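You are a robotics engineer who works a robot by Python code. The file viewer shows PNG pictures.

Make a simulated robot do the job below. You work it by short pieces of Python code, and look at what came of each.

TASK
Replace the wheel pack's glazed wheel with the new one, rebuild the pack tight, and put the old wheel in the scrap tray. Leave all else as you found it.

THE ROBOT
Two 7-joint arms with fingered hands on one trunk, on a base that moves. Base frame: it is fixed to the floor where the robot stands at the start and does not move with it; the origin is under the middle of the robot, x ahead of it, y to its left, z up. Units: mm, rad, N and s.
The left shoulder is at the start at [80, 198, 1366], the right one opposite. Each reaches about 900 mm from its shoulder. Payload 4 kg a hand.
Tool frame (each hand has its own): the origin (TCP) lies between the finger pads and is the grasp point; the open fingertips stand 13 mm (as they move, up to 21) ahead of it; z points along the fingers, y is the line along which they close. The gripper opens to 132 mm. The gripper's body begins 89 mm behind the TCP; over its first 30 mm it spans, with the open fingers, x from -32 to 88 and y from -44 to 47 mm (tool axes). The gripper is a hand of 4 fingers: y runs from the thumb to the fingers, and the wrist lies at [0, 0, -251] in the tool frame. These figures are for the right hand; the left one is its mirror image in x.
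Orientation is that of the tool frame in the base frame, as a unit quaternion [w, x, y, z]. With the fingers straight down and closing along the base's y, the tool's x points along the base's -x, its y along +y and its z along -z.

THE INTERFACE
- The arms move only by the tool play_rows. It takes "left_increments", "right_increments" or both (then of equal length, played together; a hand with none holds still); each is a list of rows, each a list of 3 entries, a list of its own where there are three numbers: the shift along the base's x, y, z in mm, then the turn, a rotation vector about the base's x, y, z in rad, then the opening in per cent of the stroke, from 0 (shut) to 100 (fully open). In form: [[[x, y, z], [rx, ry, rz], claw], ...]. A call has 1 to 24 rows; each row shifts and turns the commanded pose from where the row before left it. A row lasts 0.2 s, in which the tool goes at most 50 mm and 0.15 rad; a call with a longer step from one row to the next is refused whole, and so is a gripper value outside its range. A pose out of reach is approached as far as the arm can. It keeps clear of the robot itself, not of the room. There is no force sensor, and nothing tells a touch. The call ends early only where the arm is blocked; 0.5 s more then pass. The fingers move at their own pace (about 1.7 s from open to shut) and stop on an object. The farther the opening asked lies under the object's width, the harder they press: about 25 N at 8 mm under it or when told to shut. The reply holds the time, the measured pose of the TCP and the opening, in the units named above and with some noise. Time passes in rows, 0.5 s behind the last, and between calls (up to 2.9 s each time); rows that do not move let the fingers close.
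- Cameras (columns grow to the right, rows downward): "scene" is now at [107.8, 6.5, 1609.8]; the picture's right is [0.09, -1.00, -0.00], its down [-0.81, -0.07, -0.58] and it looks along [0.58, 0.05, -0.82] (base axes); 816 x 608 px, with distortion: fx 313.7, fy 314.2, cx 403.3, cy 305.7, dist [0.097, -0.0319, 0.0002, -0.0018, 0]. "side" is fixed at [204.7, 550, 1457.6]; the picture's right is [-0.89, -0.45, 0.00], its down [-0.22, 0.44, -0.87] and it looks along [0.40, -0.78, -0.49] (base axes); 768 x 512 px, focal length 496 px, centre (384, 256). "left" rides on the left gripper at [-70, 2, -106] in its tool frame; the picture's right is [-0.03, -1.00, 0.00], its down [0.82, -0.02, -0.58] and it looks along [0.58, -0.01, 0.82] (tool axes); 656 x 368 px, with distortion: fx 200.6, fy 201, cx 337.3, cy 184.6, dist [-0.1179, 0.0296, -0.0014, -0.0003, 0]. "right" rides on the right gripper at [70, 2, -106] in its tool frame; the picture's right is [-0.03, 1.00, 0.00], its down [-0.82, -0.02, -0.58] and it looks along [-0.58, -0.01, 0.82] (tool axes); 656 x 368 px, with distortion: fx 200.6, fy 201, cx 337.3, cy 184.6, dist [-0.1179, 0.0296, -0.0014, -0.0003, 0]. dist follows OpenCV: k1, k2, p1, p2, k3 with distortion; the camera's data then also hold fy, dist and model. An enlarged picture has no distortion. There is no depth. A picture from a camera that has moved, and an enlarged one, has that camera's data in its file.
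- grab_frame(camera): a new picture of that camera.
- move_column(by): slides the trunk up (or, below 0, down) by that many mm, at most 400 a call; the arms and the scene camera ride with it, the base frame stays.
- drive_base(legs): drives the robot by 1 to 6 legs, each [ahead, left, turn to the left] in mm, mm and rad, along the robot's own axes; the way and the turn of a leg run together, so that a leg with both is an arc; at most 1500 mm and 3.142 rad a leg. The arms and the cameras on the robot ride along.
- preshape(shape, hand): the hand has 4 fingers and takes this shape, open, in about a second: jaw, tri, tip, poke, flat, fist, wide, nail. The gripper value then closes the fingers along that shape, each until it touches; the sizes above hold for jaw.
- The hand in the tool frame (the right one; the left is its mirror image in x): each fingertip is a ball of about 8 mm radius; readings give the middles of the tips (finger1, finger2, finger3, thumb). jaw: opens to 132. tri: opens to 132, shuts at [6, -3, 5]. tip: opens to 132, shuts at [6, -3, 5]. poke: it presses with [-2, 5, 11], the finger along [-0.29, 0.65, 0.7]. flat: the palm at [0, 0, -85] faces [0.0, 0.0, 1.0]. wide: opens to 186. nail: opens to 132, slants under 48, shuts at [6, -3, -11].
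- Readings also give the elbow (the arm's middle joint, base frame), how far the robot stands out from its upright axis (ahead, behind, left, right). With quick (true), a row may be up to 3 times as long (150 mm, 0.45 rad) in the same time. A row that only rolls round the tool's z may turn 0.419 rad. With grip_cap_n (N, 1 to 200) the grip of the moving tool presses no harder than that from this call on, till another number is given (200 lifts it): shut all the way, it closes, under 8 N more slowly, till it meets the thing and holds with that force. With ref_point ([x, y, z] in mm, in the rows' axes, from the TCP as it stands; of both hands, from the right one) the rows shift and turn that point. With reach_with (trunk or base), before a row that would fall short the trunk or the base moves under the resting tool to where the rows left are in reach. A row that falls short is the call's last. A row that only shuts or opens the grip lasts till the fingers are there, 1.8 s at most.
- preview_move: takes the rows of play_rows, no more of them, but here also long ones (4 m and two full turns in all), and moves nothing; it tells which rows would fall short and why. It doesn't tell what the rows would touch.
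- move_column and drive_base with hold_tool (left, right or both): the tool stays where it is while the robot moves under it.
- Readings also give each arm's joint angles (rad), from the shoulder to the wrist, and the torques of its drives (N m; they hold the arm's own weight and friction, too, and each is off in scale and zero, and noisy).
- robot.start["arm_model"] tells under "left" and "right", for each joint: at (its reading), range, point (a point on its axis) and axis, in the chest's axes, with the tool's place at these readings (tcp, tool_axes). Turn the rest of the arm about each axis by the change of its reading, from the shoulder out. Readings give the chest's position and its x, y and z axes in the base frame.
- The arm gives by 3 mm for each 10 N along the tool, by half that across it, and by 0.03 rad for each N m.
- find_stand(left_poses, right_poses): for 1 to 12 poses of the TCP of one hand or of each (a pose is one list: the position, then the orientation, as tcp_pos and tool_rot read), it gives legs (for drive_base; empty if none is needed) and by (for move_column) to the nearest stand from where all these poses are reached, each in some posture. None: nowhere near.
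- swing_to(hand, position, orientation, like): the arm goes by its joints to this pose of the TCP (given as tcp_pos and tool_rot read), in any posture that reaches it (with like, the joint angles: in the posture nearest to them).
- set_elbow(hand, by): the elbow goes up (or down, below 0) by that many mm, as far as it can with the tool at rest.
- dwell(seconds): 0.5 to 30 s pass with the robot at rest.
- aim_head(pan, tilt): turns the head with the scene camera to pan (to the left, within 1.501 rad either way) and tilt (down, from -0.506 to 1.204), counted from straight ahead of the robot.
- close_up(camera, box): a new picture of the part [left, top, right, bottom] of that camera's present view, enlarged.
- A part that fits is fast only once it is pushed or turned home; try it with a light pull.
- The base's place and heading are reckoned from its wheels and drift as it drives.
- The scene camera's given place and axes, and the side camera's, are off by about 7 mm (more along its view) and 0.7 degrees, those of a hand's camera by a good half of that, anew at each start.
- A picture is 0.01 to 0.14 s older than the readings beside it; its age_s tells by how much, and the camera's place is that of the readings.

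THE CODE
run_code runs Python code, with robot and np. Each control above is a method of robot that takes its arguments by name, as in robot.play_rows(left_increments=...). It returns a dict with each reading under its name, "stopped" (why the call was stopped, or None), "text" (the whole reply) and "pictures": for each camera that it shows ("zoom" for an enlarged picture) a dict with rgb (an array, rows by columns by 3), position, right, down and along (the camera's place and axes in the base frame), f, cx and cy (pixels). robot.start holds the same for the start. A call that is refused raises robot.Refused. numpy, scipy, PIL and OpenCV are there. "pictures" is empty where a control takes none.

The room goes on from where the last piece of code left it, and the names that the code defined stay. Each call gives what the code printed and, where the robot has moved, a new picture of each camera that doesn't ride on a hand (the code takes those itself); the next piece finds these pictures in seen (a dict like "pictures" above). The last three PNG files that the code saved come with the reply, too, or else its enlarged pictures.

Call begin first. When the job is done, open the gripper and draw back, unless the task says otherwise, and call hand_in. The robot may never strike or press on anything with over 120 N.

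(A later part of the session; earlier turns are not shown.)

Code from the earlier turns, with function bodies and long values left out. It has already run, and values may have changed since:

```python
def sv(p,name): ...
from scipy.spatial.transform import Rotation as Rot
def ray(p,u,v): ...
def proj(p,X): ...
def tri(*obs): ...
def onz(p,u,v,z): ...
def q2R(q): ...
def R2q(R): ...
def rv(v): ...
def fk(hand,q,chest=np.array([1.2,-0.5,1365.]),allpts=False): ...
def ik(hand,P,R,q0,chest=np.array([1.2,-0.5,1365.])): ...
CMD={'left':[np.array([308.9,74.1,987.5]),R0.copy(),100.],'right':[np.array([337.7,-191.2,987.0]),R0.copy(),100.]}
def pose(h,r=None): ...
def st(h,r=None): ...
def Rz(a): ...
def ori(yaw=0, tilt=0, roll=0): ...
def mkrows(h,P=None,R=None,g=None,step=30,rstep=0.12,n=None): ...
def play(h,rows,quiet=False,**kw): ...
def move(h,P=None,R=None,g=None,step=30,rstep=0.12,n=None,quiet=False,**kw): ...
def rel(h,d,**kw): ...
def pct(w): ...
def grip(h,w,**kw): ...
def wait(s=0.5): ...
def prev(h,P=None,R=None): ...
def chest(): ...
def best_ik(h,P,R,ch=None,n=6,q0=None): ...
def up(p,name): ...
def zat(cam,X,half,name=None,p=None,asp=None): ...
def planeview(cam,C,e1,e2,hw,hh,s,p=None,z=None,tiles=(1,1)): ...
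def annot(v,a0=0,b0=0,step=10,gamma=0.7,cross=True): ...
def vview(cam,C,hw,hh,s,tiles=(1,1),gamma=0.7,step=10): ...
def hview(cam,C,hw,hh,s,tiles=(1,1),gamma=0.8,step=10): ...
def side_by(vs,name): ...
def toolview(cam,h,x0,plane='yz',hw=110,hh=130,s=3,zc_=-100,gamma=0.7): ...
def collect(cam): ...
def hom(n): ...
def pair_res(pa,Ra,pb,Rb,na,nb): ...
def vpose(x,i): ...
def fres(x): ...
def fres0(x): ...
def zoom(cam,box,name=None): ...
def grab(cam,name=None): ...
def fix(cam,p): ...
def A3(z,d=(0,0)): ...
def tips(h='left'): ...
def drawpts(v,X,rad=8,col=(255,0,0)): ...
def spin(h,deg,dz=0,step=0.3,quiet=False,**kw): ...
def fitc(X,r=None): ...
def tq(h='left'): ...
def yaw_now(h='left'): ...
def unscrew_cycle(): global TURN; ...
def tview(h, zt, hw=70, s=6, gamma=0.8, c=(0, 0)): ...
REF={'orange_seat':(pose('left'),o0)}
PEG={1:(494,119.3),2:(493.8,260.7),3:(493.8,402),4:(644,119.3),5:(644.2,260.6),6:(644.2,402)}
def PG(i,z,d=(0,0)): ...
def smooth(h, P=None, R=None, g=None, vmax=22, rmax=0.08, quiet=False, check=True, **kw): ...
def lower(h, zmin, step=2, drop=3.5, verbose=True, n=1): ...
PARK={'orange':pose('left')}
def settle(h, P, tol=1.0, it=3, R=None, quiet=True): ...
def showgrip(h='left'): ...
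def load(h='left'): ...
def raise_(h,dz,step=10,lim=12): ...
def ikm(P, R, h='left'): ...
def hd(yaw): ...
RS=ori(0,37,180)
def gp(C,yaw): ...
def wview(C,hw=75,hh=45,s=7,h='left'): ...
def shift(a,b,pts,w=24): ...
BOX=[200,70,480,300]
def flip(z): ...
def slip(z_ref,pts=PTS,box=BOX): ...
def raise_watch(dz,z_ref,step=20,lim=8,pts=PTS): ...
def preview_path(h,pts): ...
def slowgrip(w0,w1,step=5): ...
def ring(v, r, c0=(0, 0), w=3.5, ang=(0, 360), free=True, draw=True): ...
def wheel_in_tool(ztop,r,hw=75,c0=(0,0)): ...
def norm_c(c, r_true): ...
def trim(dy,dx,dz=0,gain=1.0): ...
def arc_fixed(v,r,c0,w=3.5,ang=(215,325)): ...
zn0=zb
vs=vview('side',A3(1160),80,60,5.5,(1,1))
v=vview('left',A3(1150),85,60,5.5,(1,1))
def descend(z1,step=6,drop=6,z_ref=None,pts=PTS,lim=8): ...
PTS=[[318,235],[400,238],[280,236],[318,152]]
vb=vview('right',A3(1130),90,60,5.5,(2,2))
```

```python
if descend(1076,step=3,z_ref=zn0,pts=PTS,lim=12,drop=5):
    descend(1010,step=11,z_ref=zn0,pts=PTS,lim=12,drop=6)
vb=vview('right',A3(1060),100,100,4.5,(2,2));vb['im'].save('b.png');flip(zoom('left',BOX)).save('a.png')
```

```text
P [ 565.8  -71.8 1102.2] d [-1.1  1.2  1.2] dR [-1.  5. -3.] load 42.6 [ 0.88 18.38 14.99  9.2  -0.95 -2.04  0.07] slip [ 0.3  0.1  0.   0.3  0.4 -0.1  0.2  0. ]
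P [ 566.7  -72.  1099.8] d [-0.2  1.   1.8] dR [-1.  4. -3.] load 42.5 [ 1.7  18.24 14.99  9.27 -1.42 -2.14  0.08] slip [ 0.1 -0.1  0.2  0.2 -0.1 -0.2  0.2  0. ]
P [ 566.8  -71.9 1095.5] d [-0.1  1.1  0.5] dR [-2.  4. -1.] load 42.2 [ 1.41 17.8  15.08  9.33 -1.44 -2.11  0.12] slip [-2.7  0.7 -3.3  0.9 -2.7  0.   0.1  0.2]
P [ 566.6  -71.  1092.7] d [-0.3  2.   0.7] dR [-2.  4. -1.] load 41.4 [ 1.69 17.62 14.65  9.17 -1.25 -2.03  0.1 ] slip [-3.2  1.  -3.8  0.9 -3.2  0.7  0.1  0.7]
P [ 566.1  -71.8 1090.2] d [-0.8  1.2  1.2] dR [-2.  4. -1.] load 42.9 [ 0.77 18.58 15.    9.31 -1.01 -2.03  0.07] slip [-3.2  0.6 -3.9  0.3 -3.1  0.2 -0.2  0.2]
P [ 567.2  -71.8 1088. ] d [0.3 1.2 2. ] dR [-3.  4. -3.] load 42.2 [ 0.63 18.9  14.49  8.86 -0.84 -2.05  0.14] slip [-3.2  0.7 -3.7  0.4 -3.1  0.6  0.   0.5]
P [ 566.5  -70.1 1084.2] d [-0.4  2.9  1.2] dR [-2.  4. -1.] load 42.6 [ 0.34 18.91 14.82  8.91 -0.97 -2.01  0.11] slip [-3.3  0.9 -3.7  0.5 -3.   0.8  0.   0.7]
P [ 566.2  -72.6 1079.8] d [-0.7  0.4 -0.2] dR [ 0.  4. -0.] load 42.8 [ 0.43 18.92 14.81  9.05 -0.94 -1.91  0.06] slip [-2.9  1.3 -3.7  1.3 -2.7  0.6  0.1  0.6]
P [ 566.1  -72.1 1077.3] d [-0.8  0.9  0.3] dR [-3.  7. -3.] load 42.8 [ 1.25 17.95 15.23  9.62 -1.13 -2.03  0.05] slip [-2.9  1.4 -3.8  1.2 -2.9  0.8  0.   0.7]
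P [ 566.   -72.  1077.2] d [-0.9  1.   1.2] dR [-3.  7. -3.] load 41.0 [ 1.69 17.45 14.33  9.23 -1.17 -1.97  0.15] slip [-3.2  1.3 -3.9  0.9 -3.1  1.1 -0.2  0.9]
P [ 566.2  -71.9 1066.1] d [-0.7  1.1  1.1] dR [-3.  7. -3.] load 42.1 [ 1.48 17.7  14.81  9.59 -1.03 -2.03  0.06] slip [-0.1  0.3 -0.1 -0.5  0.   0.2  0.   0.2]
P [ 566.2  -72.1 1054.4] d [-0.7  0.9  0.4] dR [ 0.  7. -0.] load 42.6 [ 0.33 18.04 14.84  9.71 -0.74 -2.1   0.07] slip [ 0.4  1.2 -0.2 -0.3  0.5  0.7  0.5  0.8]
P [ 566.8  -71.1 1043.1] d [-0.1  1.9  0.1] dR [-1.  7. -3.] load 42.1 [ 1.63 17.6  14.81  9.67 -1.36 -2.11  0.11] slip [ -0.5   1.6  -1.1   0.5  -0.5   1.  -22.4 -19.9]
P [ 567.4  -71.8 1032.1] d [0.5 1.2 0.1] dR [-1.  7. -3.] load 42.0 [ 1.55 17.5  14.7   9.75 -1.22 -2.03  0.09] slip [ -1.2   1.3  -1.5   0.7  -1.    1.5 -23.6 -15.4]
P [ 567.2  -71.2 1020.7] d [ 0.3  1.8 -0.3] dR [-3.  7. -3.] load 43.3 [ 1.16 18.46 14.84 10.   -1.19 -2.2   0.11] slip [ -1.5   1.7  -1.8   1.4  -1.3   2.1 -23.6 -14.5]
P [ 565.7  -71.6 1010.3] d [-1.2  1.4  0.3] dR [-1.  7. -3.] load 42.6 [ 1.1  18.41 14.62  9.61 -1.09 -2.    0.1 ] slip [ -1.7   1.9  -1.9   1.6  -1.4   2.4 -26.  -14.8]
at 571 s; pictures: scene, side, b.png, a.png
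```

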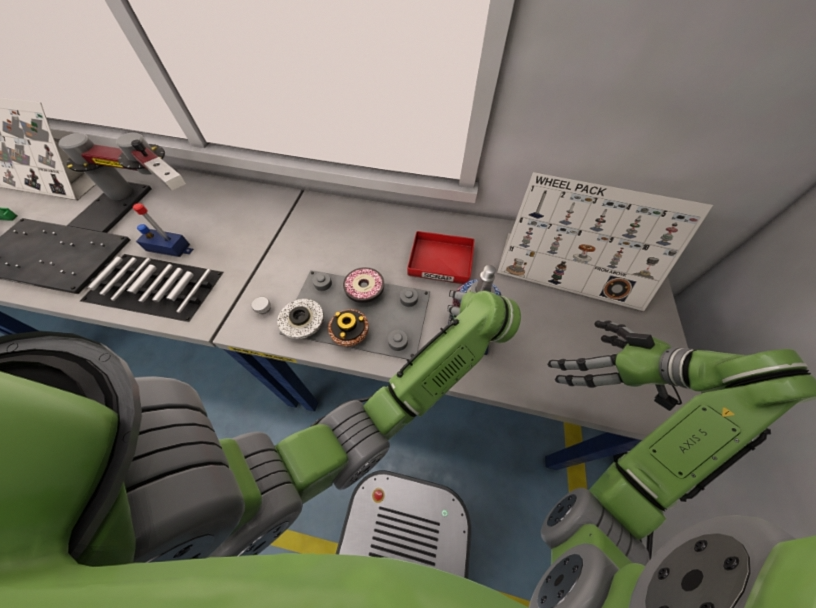

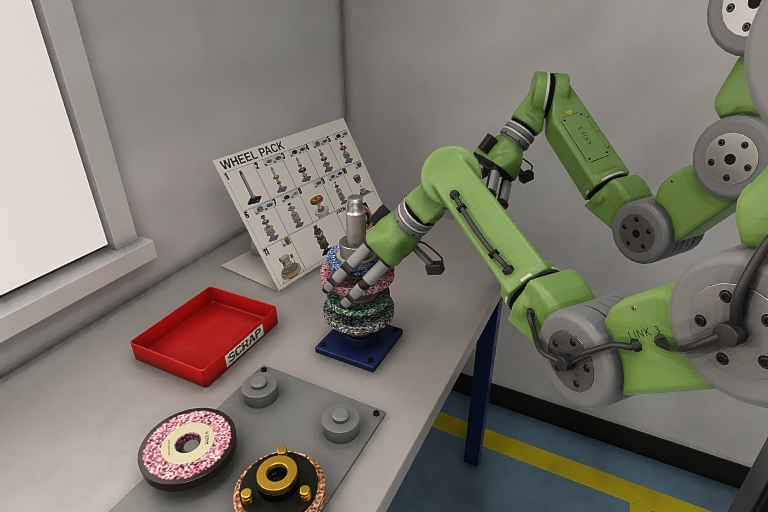

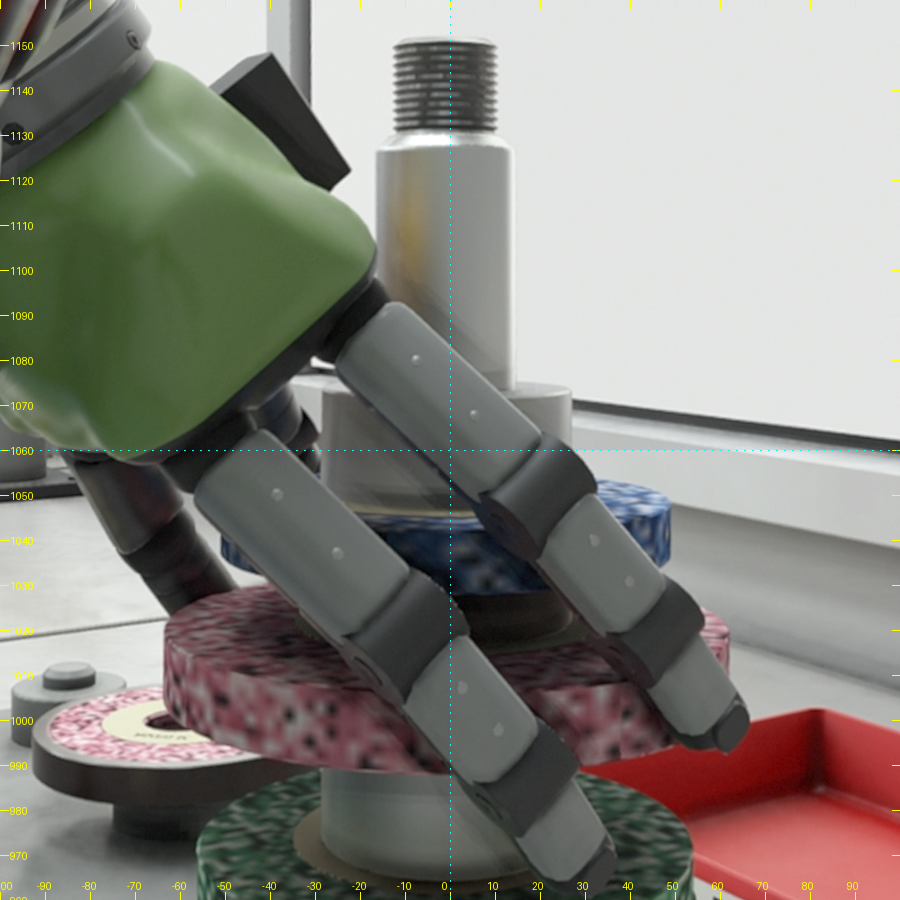

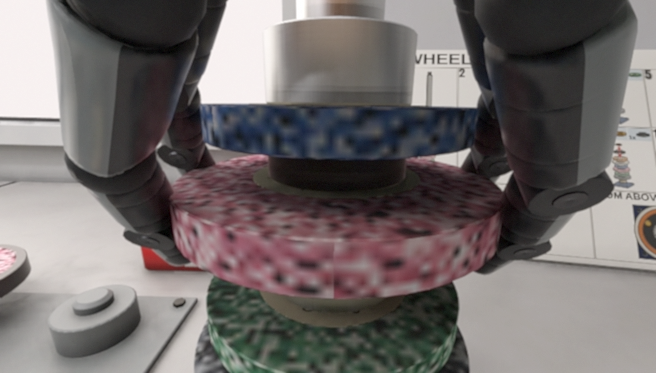

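```python
ok=lower('left',992,drop=9);print(ok)
rel('left',[0,0,1.5],quiet=True);grip('left',120,quiet=True);grip('left',132);print(tq())
smooth('left',CMD['left'][0]+[0,0,30],vmax=8);smooth('left',CMD['left'][0]+[-30,0,30],vmax=12)
smooth('left',[450,-71.5,1075]);smooth('left',[460,60,1080],ori(-10,20,180));wait()
vb=vview('right',A3(1020),75,150,3.4,(3,1));vl=vview('left',A3(1020),75,150,3.4,(3,1));side_by([vl,vb],'b.png')
```

```text
cmd z 1008.0 P [ 566.2  -70.6 1008.2] dz 0.2 dR [-1.  7. -3.] load 41.9 tq [ 1.25 17.8  14.43  9.63 -1.29 -1.91  0.11]
  cmd z 1006.0 P [ 566.2  -72.1 1006.6] dz 0.6 dR [-3.  7. -3.] load 42.6 tq [ 1.44 17.85 14.76  9.98 -1.46 -2.22  0.11]
  cmd z 1004.0 P [ 565.8  -72.3 1003.8] dz -0.2 dR [-1.  7. -3.] load 42.0 tq [ 1.41 17.57 14.49  9.9  -1.43 -2.05  0.12]
  cmd z 1002.0 P [ 565.8  -72.8 1002.8] dz 0.8 dR [-1.  7. -3.] load 42.3 tq [ 0.88 17.46 14.77 10.07 -1.23 -1.96  0.07]
  cmd z 1000.0 P [ 565.9  -73.1 1002.3] dz 2.3 dR [-1.  4.  2.] load 37.9 tq [ 0.26 16.02 13.2   8.66 -0.64 -1.43  0.08]
  cmd z 998.0 P [ 566.4  -72.2 1001.4] dz 3.4 dR [ 3.  0. -3.] load 28.7 tq [ 0.34 12.81 10.    5.84 -0.03 -0.34  0.2 ]
True
left t 578.3 P [ 566.3  -71.4 1000.7] dP [-0.6  1.6  1.2] dR(mrad) [-2.  4. -5.] w 131.3 q [-0.68  0.03  0.53  1.35  2.24  1.64  1.74] stop None
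[ 2.16 10.76  8.43  5.21 -0.34 -0.6   0.05]
left t 580.0 P [ 565.7  -72.3 1029.6] dP [-1.2  0.7  0.1] dR(mrad) [-1.  4. -3.] w 131.0 q [-0.68  0.02  0.58  1.37  2.21  1.73  1.67] stop None
left t 582.4 P [ 537.6  -70.2 1058.8] dP [ 0.7  2.8 -0.7] dR(mrad) [-1.  4. -3.] w 131.9 q [-0.73 -0.06  0.67  1.46  2.12  1.87  1.59] stop None
left t 584.3 P [ 449.9  -71.3 1074.9] dP [-0.1  0.2 -0.1] dR(mrad) [-3.  4. -3.] w 131.9 q [-0.9  -0.27  0.78  1.66  1.94  2.07  1.58] stop None
left t 586.6 P [ 460.2   61.4 1080.3] dP [0.2 1.4 0.3] dR(mrad) [1. 8. 2.] w 131.9 q [-0.39 -0.44  1.06  1.61  2.14  2.42  0.82] stop None
at 587 s; pictures: scene, side, b.png
```

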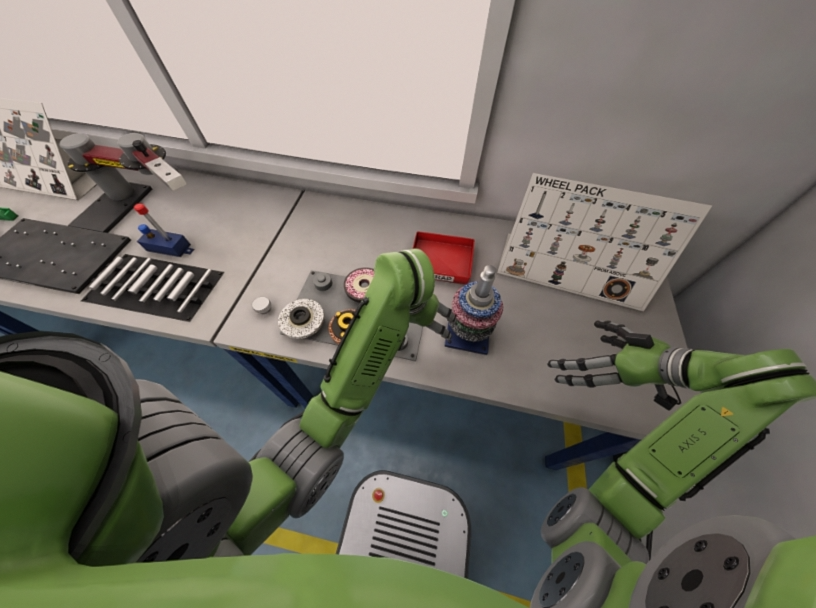

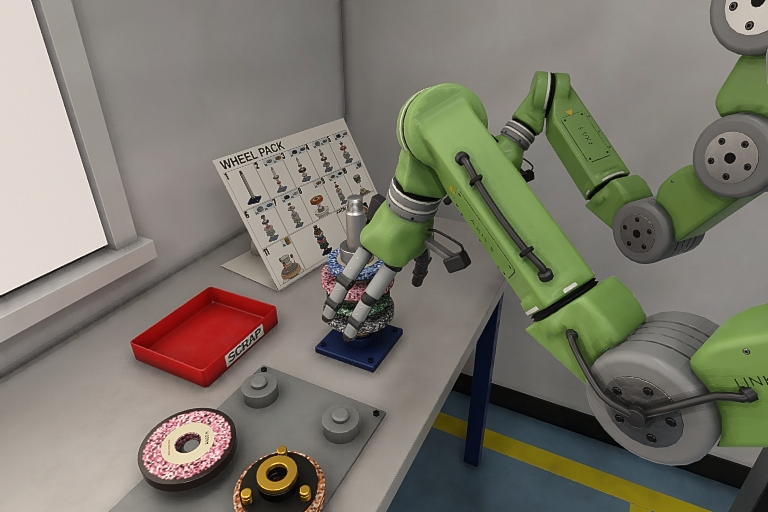

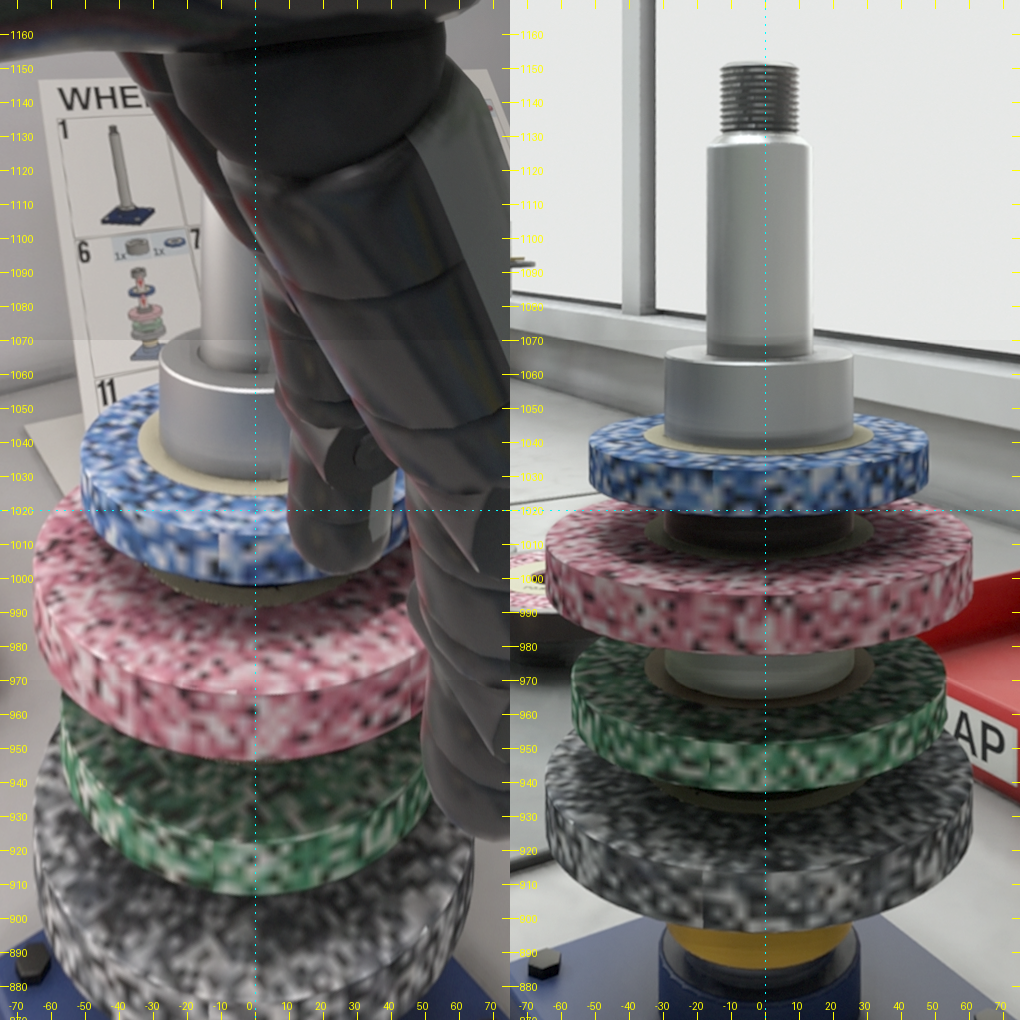

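```python
RM=ori(-45,0,180)
smooth('left',[500,260,1020],ori(-30,5,180),vmax=30,rmax=0.12);smooth('left',PG(3,985),RM,vmax=30);wait()
v=hview('left',PG(3,904),80,80,5,gamma=0.9);c=ring(v,62.6);print(c);WC=np.array([PEG[3][0]+c[1],PEG[3][1]-c[0]]);print(WC,PARK['white'][0])
WC=(WC+PARK['white'][0][:2])/2
smooth('left',[*WC,928],vmax=18);settle('left',[*WC,928],1.0,it=2)
smooth('left',CMD['left'][0]+[0,0,-26],vmax=10);print(tq())
slowgrip(124,100,6)
w0=tview('left',-1.5,hw=75,s=5)
raise_('left',35,step=15,lim=14)
w1=tview('left',-1.5,hw=75,s=5);print(ring(w1,62.6));side_by([w0,w1],'a.png')
```

```text
left t 590.3 P [ 500.3  260.9 1020.9] dP [0.3 0.9 0.9] dR(mrad) [ 3.  2. -1.] w 131.9 q [ 0.18 -0.25  1.12  1.09  2.27  2.43 -0.05] stop None
left t 592.2 P [495.  403.8 985.3] dP [1.2 1.8 0.3] dR(mrad) [0. 6. 6.] w 131.9 q [ 0.46 -0.02  1.02  0.82  2.3   2.29 -0.51] stop None
[ -0.23  -0.23  62.67 146.  ]
[493.57 402.23] [493.9 402.  902.3]
left t 594.0 P [493.6 402.6 929. ] dP [-0.13  0.49  1.  ] dR(mrad) [2. 6. 6.] w 131.9 q [ 0.46  0.01  0.85  0.84  2.42  2.11 -0.39] stop None
left t 595.0 P [493.3 402.1 928.9] dP [-0.43 -0.01  0.9 ] dR(mrad) [2. 4. 6.] w 131.9 q [ 0.46  0.01  0.85  0.84  2.42  2.11 -0.39] stop None
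left t 596.1 P [494.8 401.6 901.4] dP [ 1.07 -0.51 -0.6 ] dR(mrad) [2. 6. 6.] w 131.9 q [ 0.46  0.04  0.77  0.83  2.47  2.01 -0.34] stop None
[ 0.9  12.46 10.24  5.51  0.26 -0.13  0.12]
[[-18.0, 65.0, 8.4], [18.0, 65.5, 6.8], [17.3, -64.5, 8.0], [-19.4, -63.1, 7.1]] fit [494.13 402.13  67.06] tq [ 1.56 13.52 10.2   5.47 -0.09 -0.55  0.14]
left t 600.0 P [493.8 403.4 904.6] dP [0.07 1.29 2.6 ] dR(mrad) [2. 4. 6.] w 122.9 q [ 0.46  0.04  0.77  0.83  2.47  2.02 -0.34] stop None
  P [492.9 403.1 904.6] d [-0.83  0.99 -2.4 ] dR [2. 4. 6.] load 35.2 w 122.9 tq [ 1.5  16.01 12.26  6.98 -0.09 -0.33  0.11]
  P [493.6 403.9 921.8] d [-0.13  1.79 -0.2 ] dR [2. 4. 6.] load 33.8 w 122.9 tq [ 0.96 15.55 11.83  6.41  0.25 -0.09  0.11]
  P [492.4 405.2 937.4] d [-1.33  3.09  0.4 ] dR [2. 4. 6.] load 33.9 w 122.9 tq [ 1.04 15.5  11.94  6.43  0.24 -0.04  0.13]
[ -0.71  -0.86  61.96 104.  ]
at 604 s; pictures: scene, side, a.png
```

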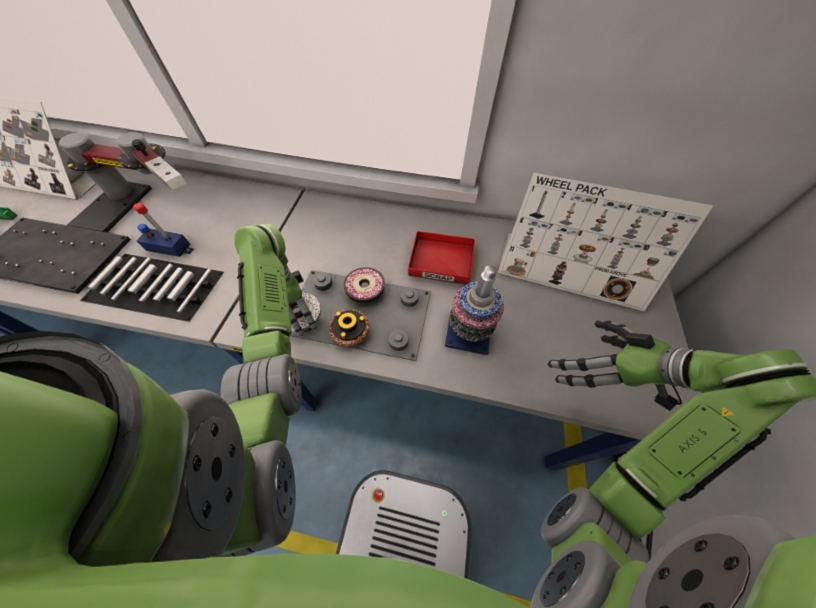

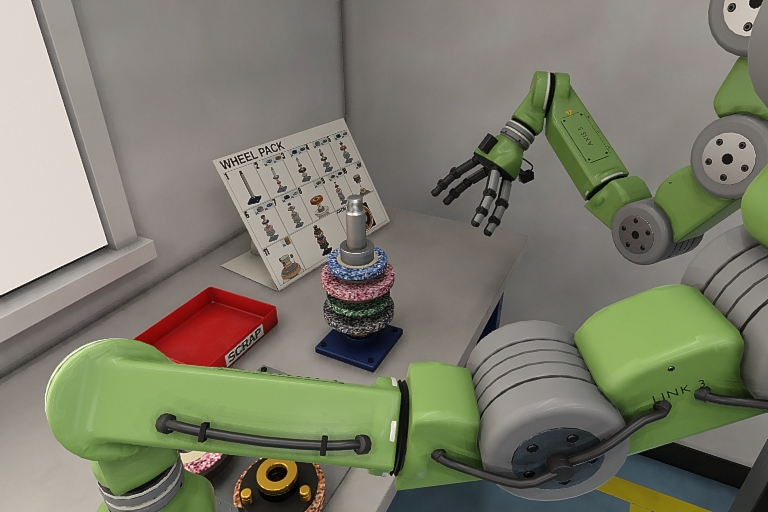

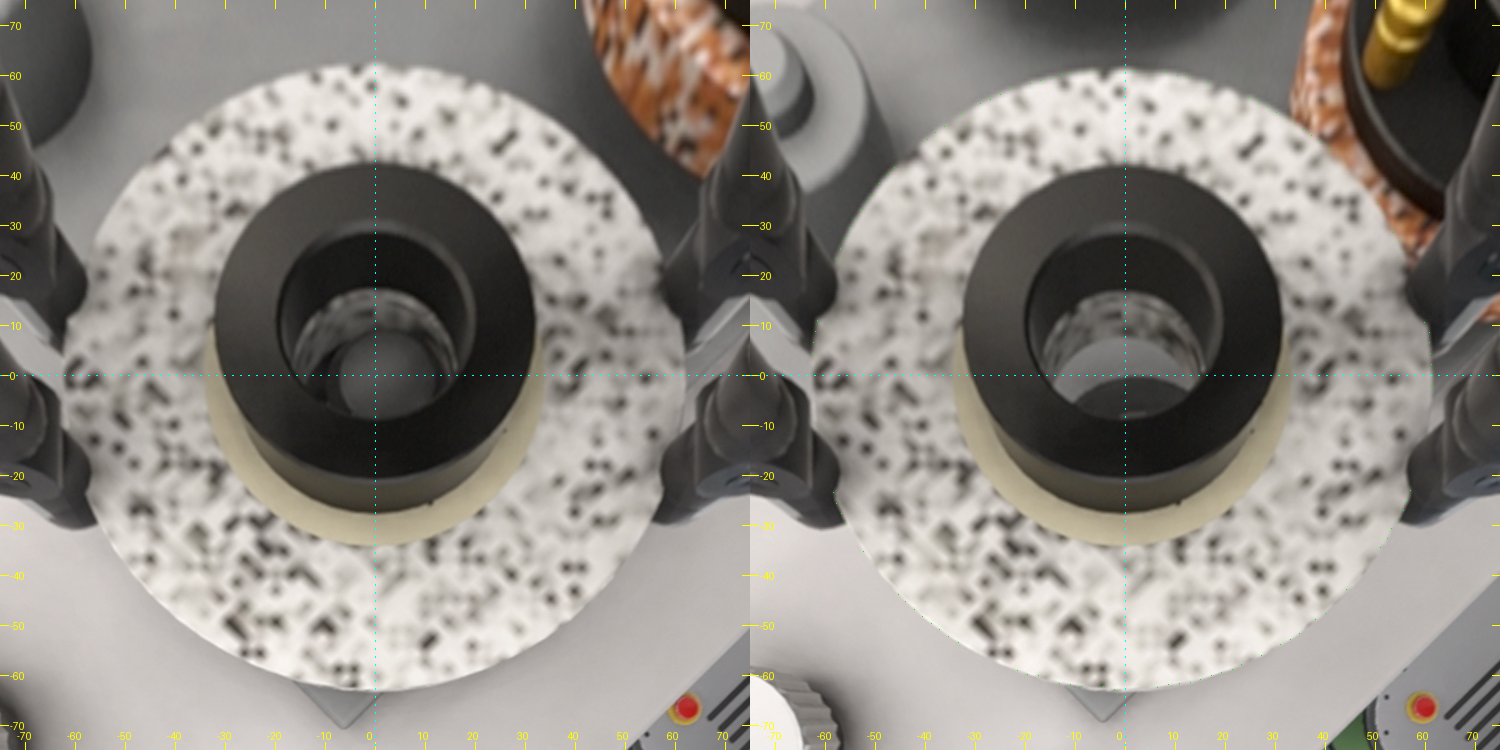

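```python
smooth('left',PG(3,1010));smooth('left',[590,110,1182],vmax=25);smooth('left',A3(1182));smooth('left',A3(1169),vmax=10);wait();st('left')
vb=vview('right',A3(1150),85,55,5.5,(1,2));vs=vview('side',A3(1150),85,55,5.5,(1,1));side_by([vb,vs],'b.png')
```

```text
left t 605.4 P [ 493.5  403.6 1011.1] dP [-0.3  1.6  1.1] dR(mrad) [2. 4. 6.] w 122.9 q [ 0.46 -0.04  1.09  0.82  2.23  2.39 -0.58] stop None
left t 611.0 P [ 589.5  110.8 1182.2] dP [-0.5  0.8  0.2] dR(mrad) [-2.  5. -3.] w 122.9 q [-0.17  0.38  1.31  0.34  1.95  2.75 -0.24] stop None
left t 614.9 P [ 567.3  -69.9 1182.8] dP [-0.3  1.8  0.8] dR(mrad) [-2.  5. -3.] w 122.9 q [-0.5   0.6   1.03  0.36  2.03  2.66  0.17] stop None
left t 616.5 P [ 569.1  -71.3 1166.9] dP [ 1.5  0.4 -2.1] dR(mrad) [-2.  5. -3.] w 122.9 q [-0.5   0.59  1.02  0.36  2.06  2.62  0.2 ] stop None
left t 617.0 P [ 569.1  -71.4 1166.8] dP [ 1.5  0.3 -2.2] dR(mrad) [-2.  5. -3.] w 122.9 q [-0.5   0.59  1.02  0.36  2.06  2.62  0.2 ] stop None
at 617 s; pictures: scene, side, b.png
```

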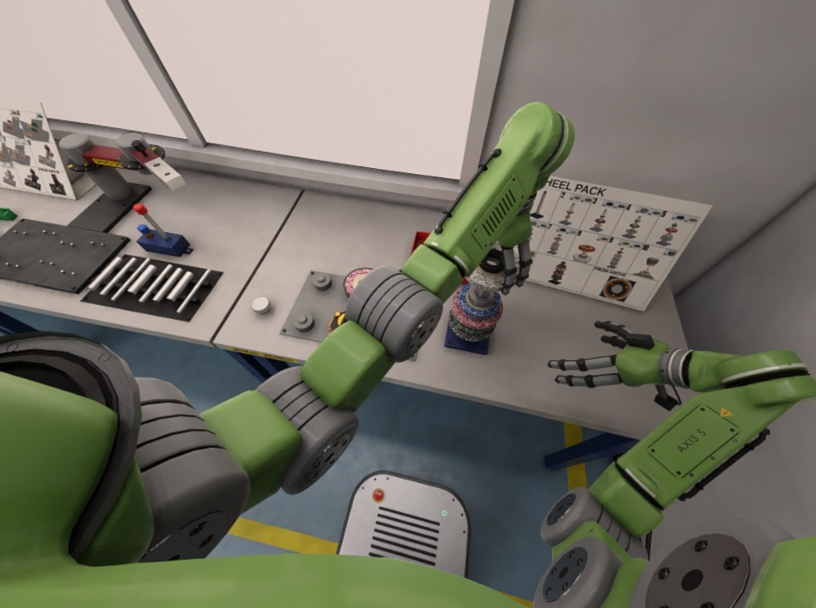

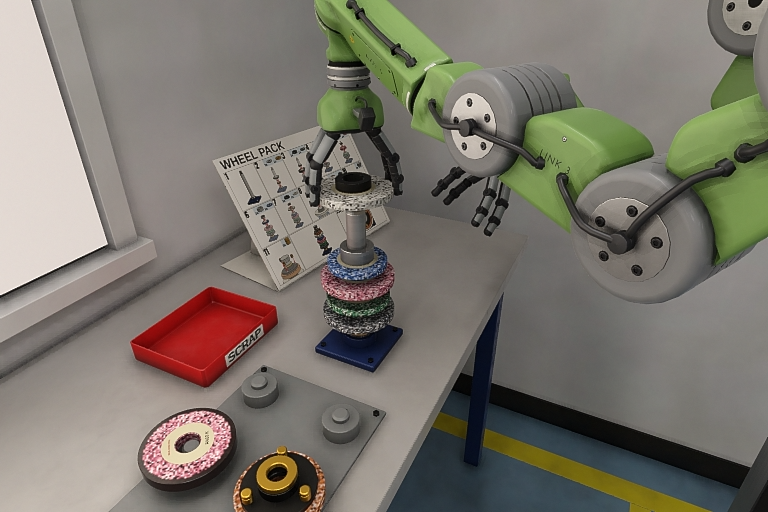

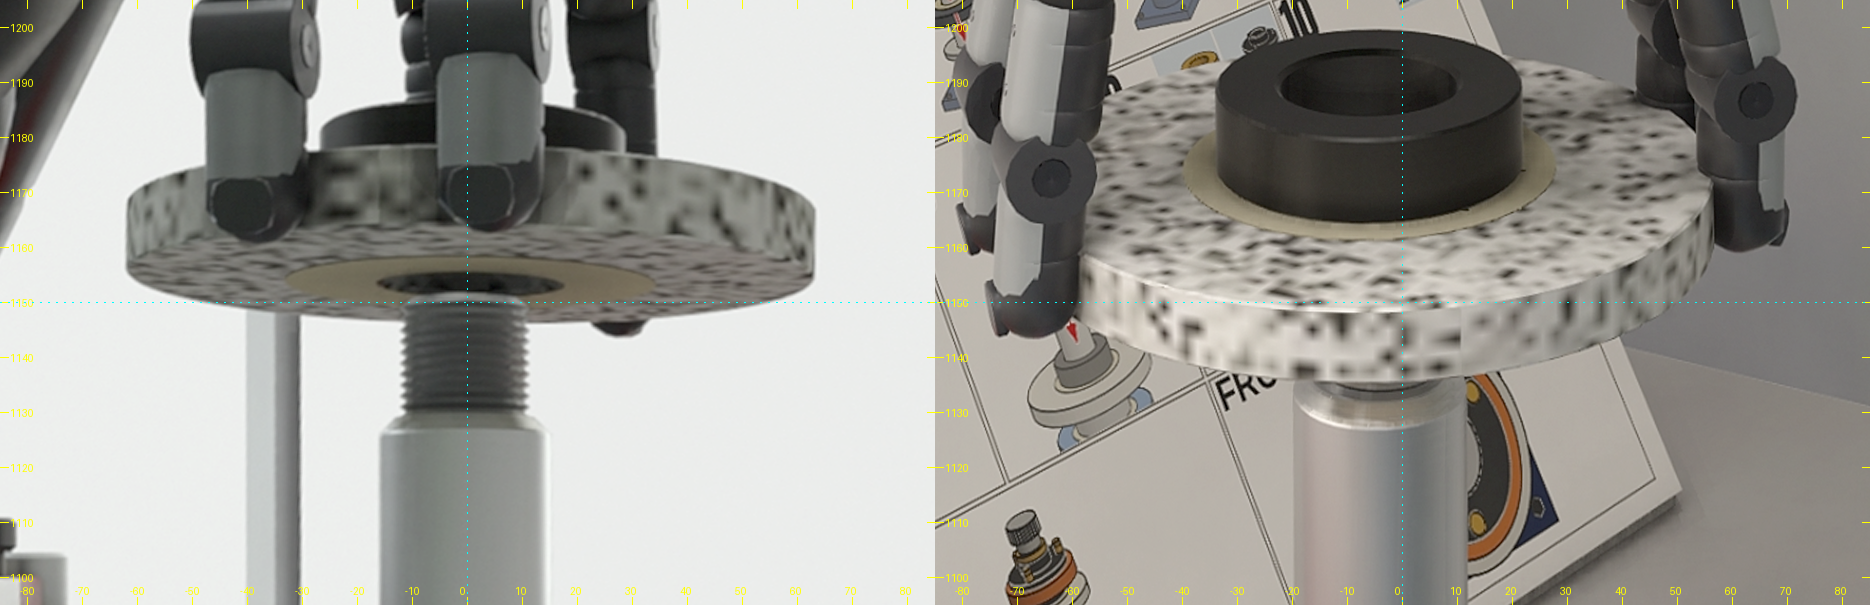

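```python
smooth('left',CMD['left'][0]+[-1.6,-0.5,-18],vmax=7)
if descend(1115,step=4,drop=5) and descend(1088,step=9,drop=5):
    ok=lower('left',1068,drop=5);print(ok)
vb=vview('right',A3(1100),85,70,5,(1,2));vb['im'].save('b.png')
```

```text
left t 618.5 P [ 567.6  -70.4 1152.6] dP [1.6 1.8 1.6] dR(mrad) [-2.  5. -3.] w 122.9 q [-0.5   0.56  1.    0.41  2.09  2.59  0.23] stop None
P [ 566.9  -69.9 1147.3] d [0.9 2.3 0.3] dR [-2.  5. -3.] load 39.5 [ 1.3  20.58 12.76  6.13  0.15  0.06  0.04] slip [0. 0.]
P [ 565.2  -70.6 1144.8] d [-0.8  1.6  1.8] dR [-2.  5. -3.] load 39.6 [ 0.94 20.57 12.75  6.26  0.22  0.04  0.07] slip [0. 0.]
P [ 565.9  -70.6 1139.6] d [-0.1  1.6  0.6] dR [-3.  3. -3.] load 35.8 [ 0.81 18.86 11.43  5.53  0.32  0.18  0.11] slip [0. 0.]
P [ 566.5  -72.4 1134.7] d [ 0.5 -0.2 -0.3] dR [-2.  5. -3.] load 37.1 [ 0.77 19.27 12.25  5.54  0.09  0.29  0.05] slip [0. 0.]
P [ 566.6  -71.9 1131.6] d [0.6 0.3 0.6] dR [-2.  5. -3.] load 36.3 [ 0.66 18.68 12.    5.62  0.3   0.44  0.08] slip [0. 0.]
P [ 567.5  -71.6 1126.9] d [ 1.5  0.6 -0.1] dR [-2.  5. -3.] load 36.4 [ 0.69 18.78 11.89  5.69  0.36  0.42  0.1 ] slip [0. 0.]
P [ 565.4  -71.3 1123.4] d [-0.6  0.9  0.4] dR [-2.  5. -3.] load 36.3 [ 0.7  18.83 11.83  5.69  0.34  0.39  0.11] slip [0. 0.]
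P [ 566.4  -71.1 1118.7] d [ 0.4  1.1 -0.3] dR [-2.  5. -3.] load 36.0 [ 0.81 18.67 11.65  5.7   0.39  0.4   0.13] slip [0. 0.]
P [ 567.4  -68.8 1115.8] d [1.4 3.4 0.8] dR [-2.  5. -3.] load 38.4 [ 0.67 19.62 12.53  6.23  0.35  0.33  0.07] slip [0. 0.]
P [ 566.8  -70.2 1107.3] d [0.8 2.  1.3] dR [-2.  5. -3.] load 38.6 [-0.32 20.18 12.19  6.24  0.88  0.53  0.11] slip [0. 0.]
P [ 565.9  -70.8 1098.1] d [-0.1  1.4  1.1] dR [-2.  5. -3.] load 38.5 [ 0.34 19.72 12.67  6.16  0.51  0.36  0.05] slip [0. 0.]
P [ 566.3  -71.1 1089.1] d [0.3 1.1 1.1] dR [-2.  5. -3.] load 40.1 [-0.37 20.26 13.06  6.74  0.68  0.46  0.13] slip [0. 0.]
  cmd z 1086.0 P [ 566.1  -71.  1086.4] dz 0.4 dR [-2.  5. -3.] load 38.9 tq [-0.3  20.46 12.17  6.25  0.86  0.45  0.12]
  cmd z 1084.0 P [ 566.3  -70.5 1085.1] dz 1.1 dR [-2.  5. -3.] load 38.4 tq [-0.62 19.55 12.47  6.39  0.87  0.48  0.11]
  cmd z 1082.0 P [ 567.   -71.2 1083.1] dz 1.1 dR [-2.  5. -3.] load 38.2 tq [-0.61 19.68 12.19  6.34  0.94  0.52  0.1 ]
  cmd z 1080.0 P [ 566.4  -71.2 1081.5] dz 1.5 dR [-2.  5. -3.] load 38.4 tq [-0.52 19.73 12.21  6.41  0.96  0.55  0.12]
  cmd z 1078.0 P [ 568.1  -71.  1079.6] dz 1.6 dR [-2.  5. -3.] load 38.1 tq [ 0.31 20.21 11.8   6.11  0.81  0.26  0.14]
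  cmd z 1076.0 P [ 568.1  -71.1 1079.4] dz 3.4 dR [-3.  3. -3.] load 33.5 tq [-0.38 17.8  10.45  5.29  0.91  0.23  0.14]
  cmd z 1074.0 P [ 568.2  -71.1 1079.3] dz 5.3 dR [-4. -0. -0.] load 30.8 tq [ 0.15 17.1   9.44  4.25  0.86  0.06  0.13]
True
at 633 s; pictures: scene, side, b.png
```

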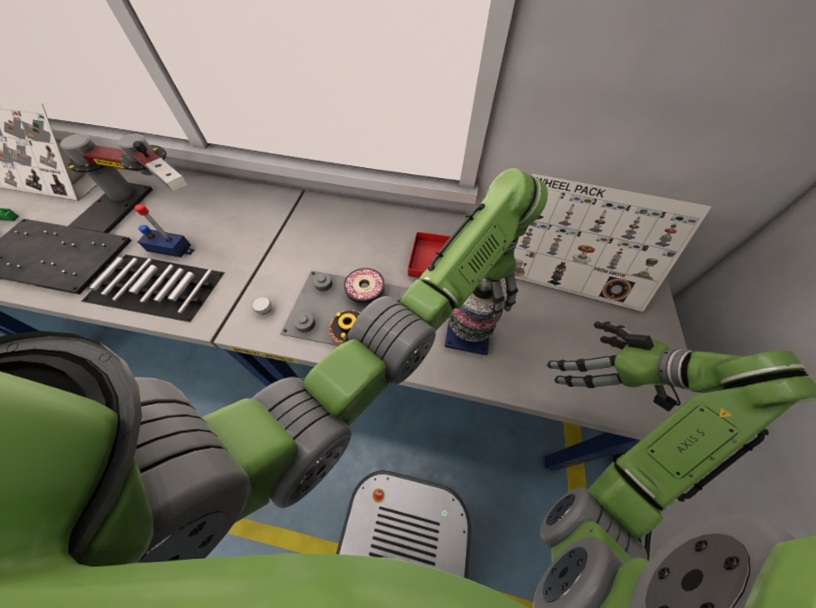

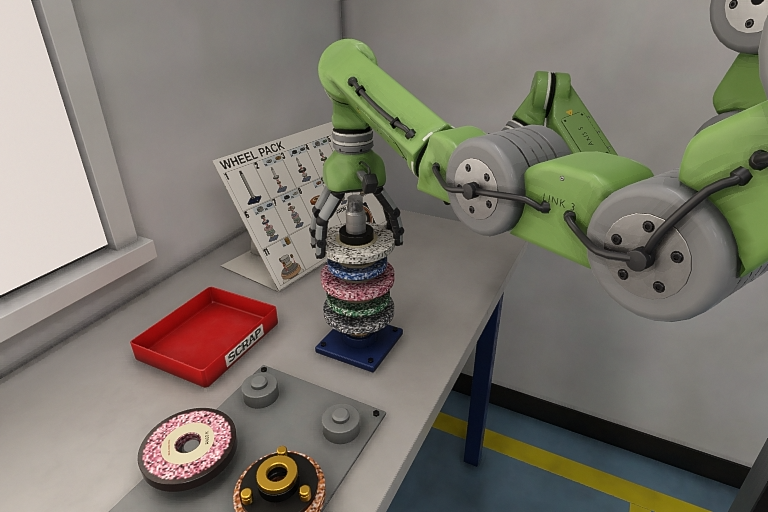

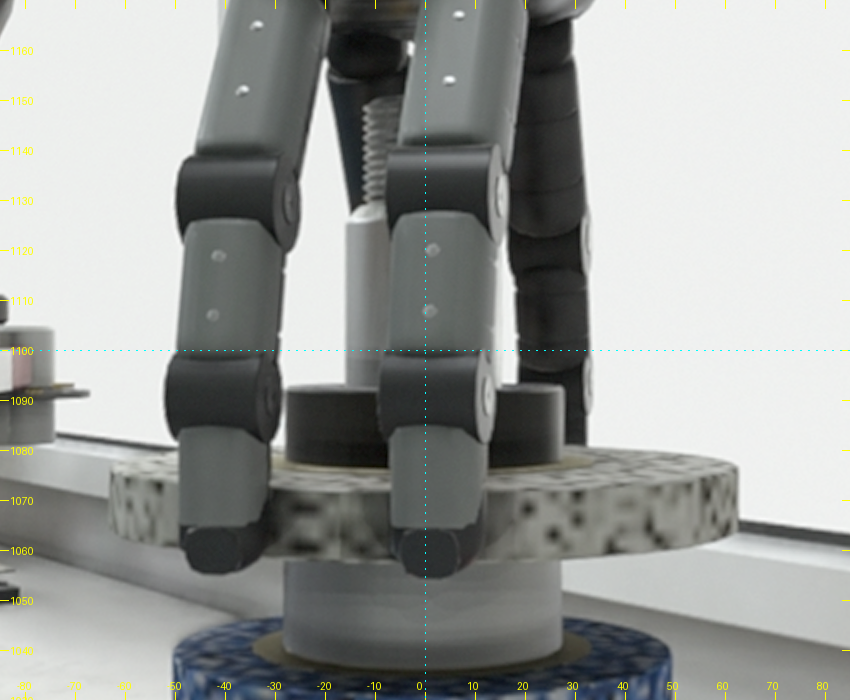

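```python
rel('left',[0.5,0.5,2],quiet=True);grip('left',132)
smooth('left',CMD['left'][0]+[0,0,25],vmax=8);smooth('left',A3(1180));smooth('left',[590,110,1175],vmax=30);smooth('left',PG(2,990),g=pct(122),vmax=30);wait()
v=hview('left',PG(2,907.3),70,70,5,gamma=0.9);c=ring(v,55.1);print(c);OC=np.array([PEG[2][0]+c[1],PEG[2][1]-c[0]]);print(OC,PARK['orange'][0])
OC=(OC+PARK['orange'][0][:2])/2
smooth('left',[*OC,930],vmax=18);settle('left',[*OC,930],1.0,it=2)
smooth('left',CMD['left'][0]+[0,0,-26],vmax=10);print(tq())
slowgrip(112,82,6)
w0=tview('left',-3.3,hw=70,s=5)
raise_('left',35,step=15,lim=18)
w1=tview('left',-3.3,hw=70,s=6);side_by([REF['orange_above'][1],w1],'a.png')
```

```text
left t 634.3 P [ 566.5  -70.4 1077.5] dP [0.  1.3 1.5] dR(mrad) [-0.  4. -5.] w 131.9 q [-0.5   0.49  0.82  0.56  2.24  2.4   0.38] stop None
left t 635.8 P [ 566.9  -71.2 1101.5] dP [0.4 0.5 0.5] dR(mrad) [-2.  5. -5.] w 131.2 q [-0.5   0.5   0.88  0.53  2.19  2.46  0.33] stop None
left t 637.4 P [ 567.5  -70.6 1180.9] dP [-0.1  1.1  0.9] dR(mrad) [-0.  4. -5.] w 132.0 q [-0.5   0.61  1.04  0.34  2.04  2.65  0.18] stop None
left t 639.8 P [ 591.6  111.2 1175.5] dP [1.6 1.2 0.5] dR(mrad) [-3.  3. -5.] w 132.0 q [-0.16  0.38  1.34  0.28  2.03  2.67 -0.17] stop None
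left t 643.3 P [494.9 260.5 990.5] dP [ 1.1 -0.2  0.5] dR(mrad) [-2.  5. -5.] w 120.4 q [ 0.15 -0.3   1.32  0.77  2.34  2.24 -0.17] stop None
[ -0.63  -1.09  54.92 120.  ]
[492.71 261.33] [493.3 261.5 905.2]
left t 645.4 P [492.8 261.8 929.4] dP [-0.21  0.39 -0.6 ] dR(mrad) [-2.  5. -5.] w 120.4 q [ 0.16 -0.25  1.13  0.79  2.45  2.05 -0.07] stop None
left t 646.4 P [492.6 261.7 929.4] dP [-0.41  0.29 -0.6 ] dR(mrad) [-2.  5. -5.] w 120.4 q [ 0.16 -0.25  1.13  0.79  2.45  2.05 -0.07] stop None
left t 647.6 P [493.3 261.9 903.7] dP [ 0.29  0.49 -0.3 ] dR(mrad) [-2.  5. -5.] w 120.4 q [ 0.15 -0.22  1.05  0.78  2.5   1.97 -0.02] stop None
[ 1.34  9.91 10.16  5.42  0.28 -0.13  0.07]
[[-18.7, 55.4, 6.0], [17.9, 56.4, 5.5], [17.8, -56.4, 6.3], [-19.1, -56.0, 5.9]] fit [493.68 261.43  58.99] tq [ 1.49 10.82 10.24  5.47 -0.08 -0.3   0.11]
left t 652.7 P [493.2 261.7 903.9] dP [ 0.19  0.29 -0.1 ] dR(mrad) [-3.  3. -3.] w 97.5 q [ 0.15 -0.22  1.05  0.78  2.5   1.97 -0.02] stop None
  P [491.9 262.7 905.1] d [-1.11  1.29 -3.9 ] dR [-3.  8. -5.] load 36.2 w 97.5 tq [ 1.3  14.61 13.77  7.86  0.14 -0.03  0.09]
  P [494.1 261.8 923.4] d [ 1.09  0.39 -0.6 ] dR [-3.  3. -5.] load 35.3 w 97.5 tq [ 0.89 14.33 13.61  7.39  0.16  0.07  0.07]
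  P [492.5 262.3 938.6] d [-0.51  0.89 -0.4 ] dR [-2.  5. -5.] load 35.9 w 97.5 tq [ 0.7  13.58 14.18  8.18  0.15  0.08  0.05]
at 656 s; pictures: scene, side, a.png
```

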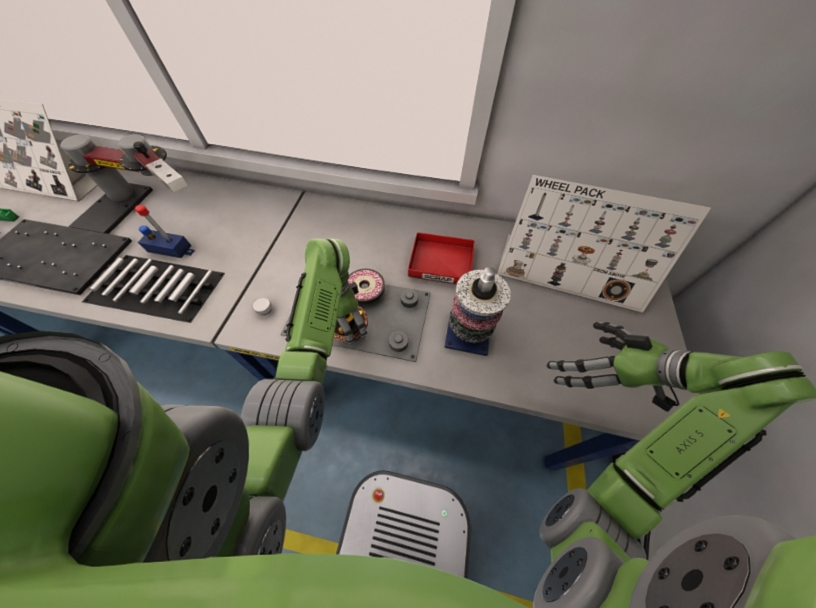

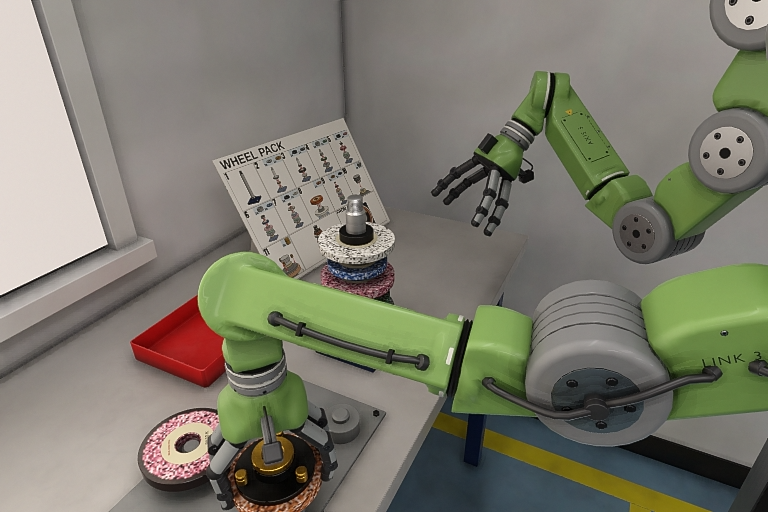

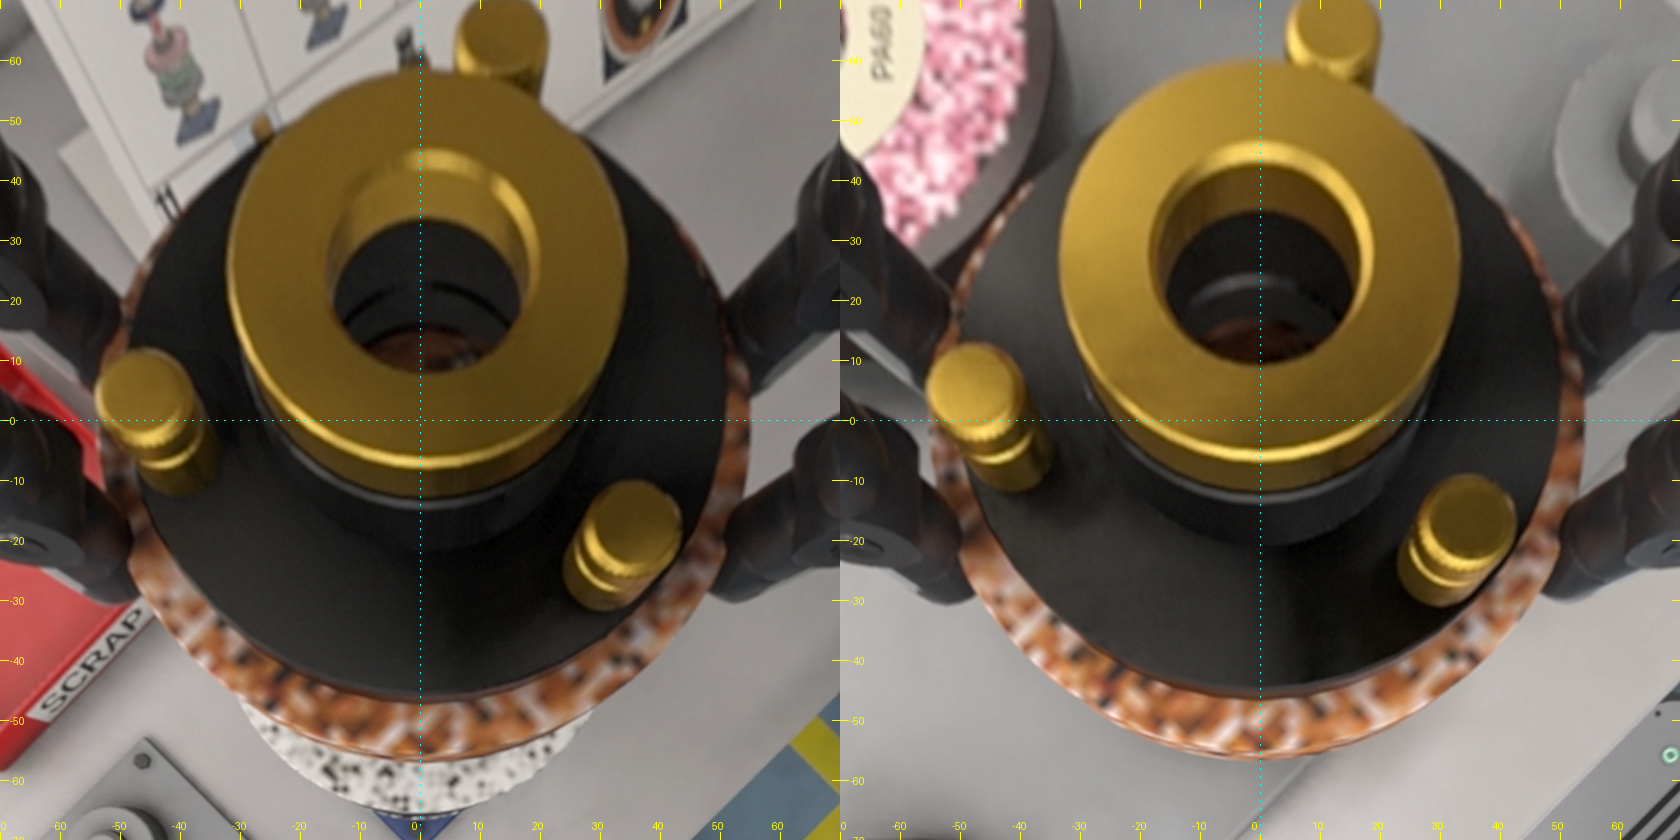

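```python
smooth('left',PG(2,1000));smooth('left',[590,110,1184],vmax=25);smooth('left',A3(1184,(-0.3,-0.5)));smooth('left',A3(1170,(-0.3,-0.5)),vmax=10);wait();st('left')
vb=vview('right',A3(1160),85,55,5.5,(1,2));vs=vview('side',A3(1160),85,55,5.5,(1,1));side_by([vb,vs],'b.png')
```

```text
left t 657.7 P [493.  260.7 999.4] dP [-0.8  0.  -0.6] dR(mrad) [-2.  5. -5.] w 97.4 q [ 0.15 -0.31  1.34  0.79  2.3   2.31 -0.22] stop None
left t 662.1 P [ 590.1  109.8 1182.9] dP [ 0.1 -0.2 -1.1] dR(mrad) [-2.  5. -5.] w 97.4 q [-0.17  0.4   1.35  0.27  1.98  2.72 -0.22] stop None
left t 665.4 P [ 566.6  -71.9 1184.7] dP [-0.7  0.3  0.7] dR(mrad) [-0.  4. -3.] w 97.4 q [-0.5   0.62  1.03  0.38  1.98  2.72  0.12] stop None
left t 666.5 P [ 566.8  -71.9 1169.9] dP [-0.5  0.3 -0.1] dR(mrad) [-0.  4. -3.] w 97.4 q [-0.51  0.58  1.03  0.38  2.05  2.63  0.2 ] stop None
left t 667.0 P [ 567.3  -71.5 1169.7] dP [ 0.   0.7 -0.3] dR(mrad) [-0.  4. -3.] w 97.4 q [-0.5   0.58  1.02  0.38  2.05  2.63  0.2 ] stop None
at 667 s; pictures: scene, side, b.png
```

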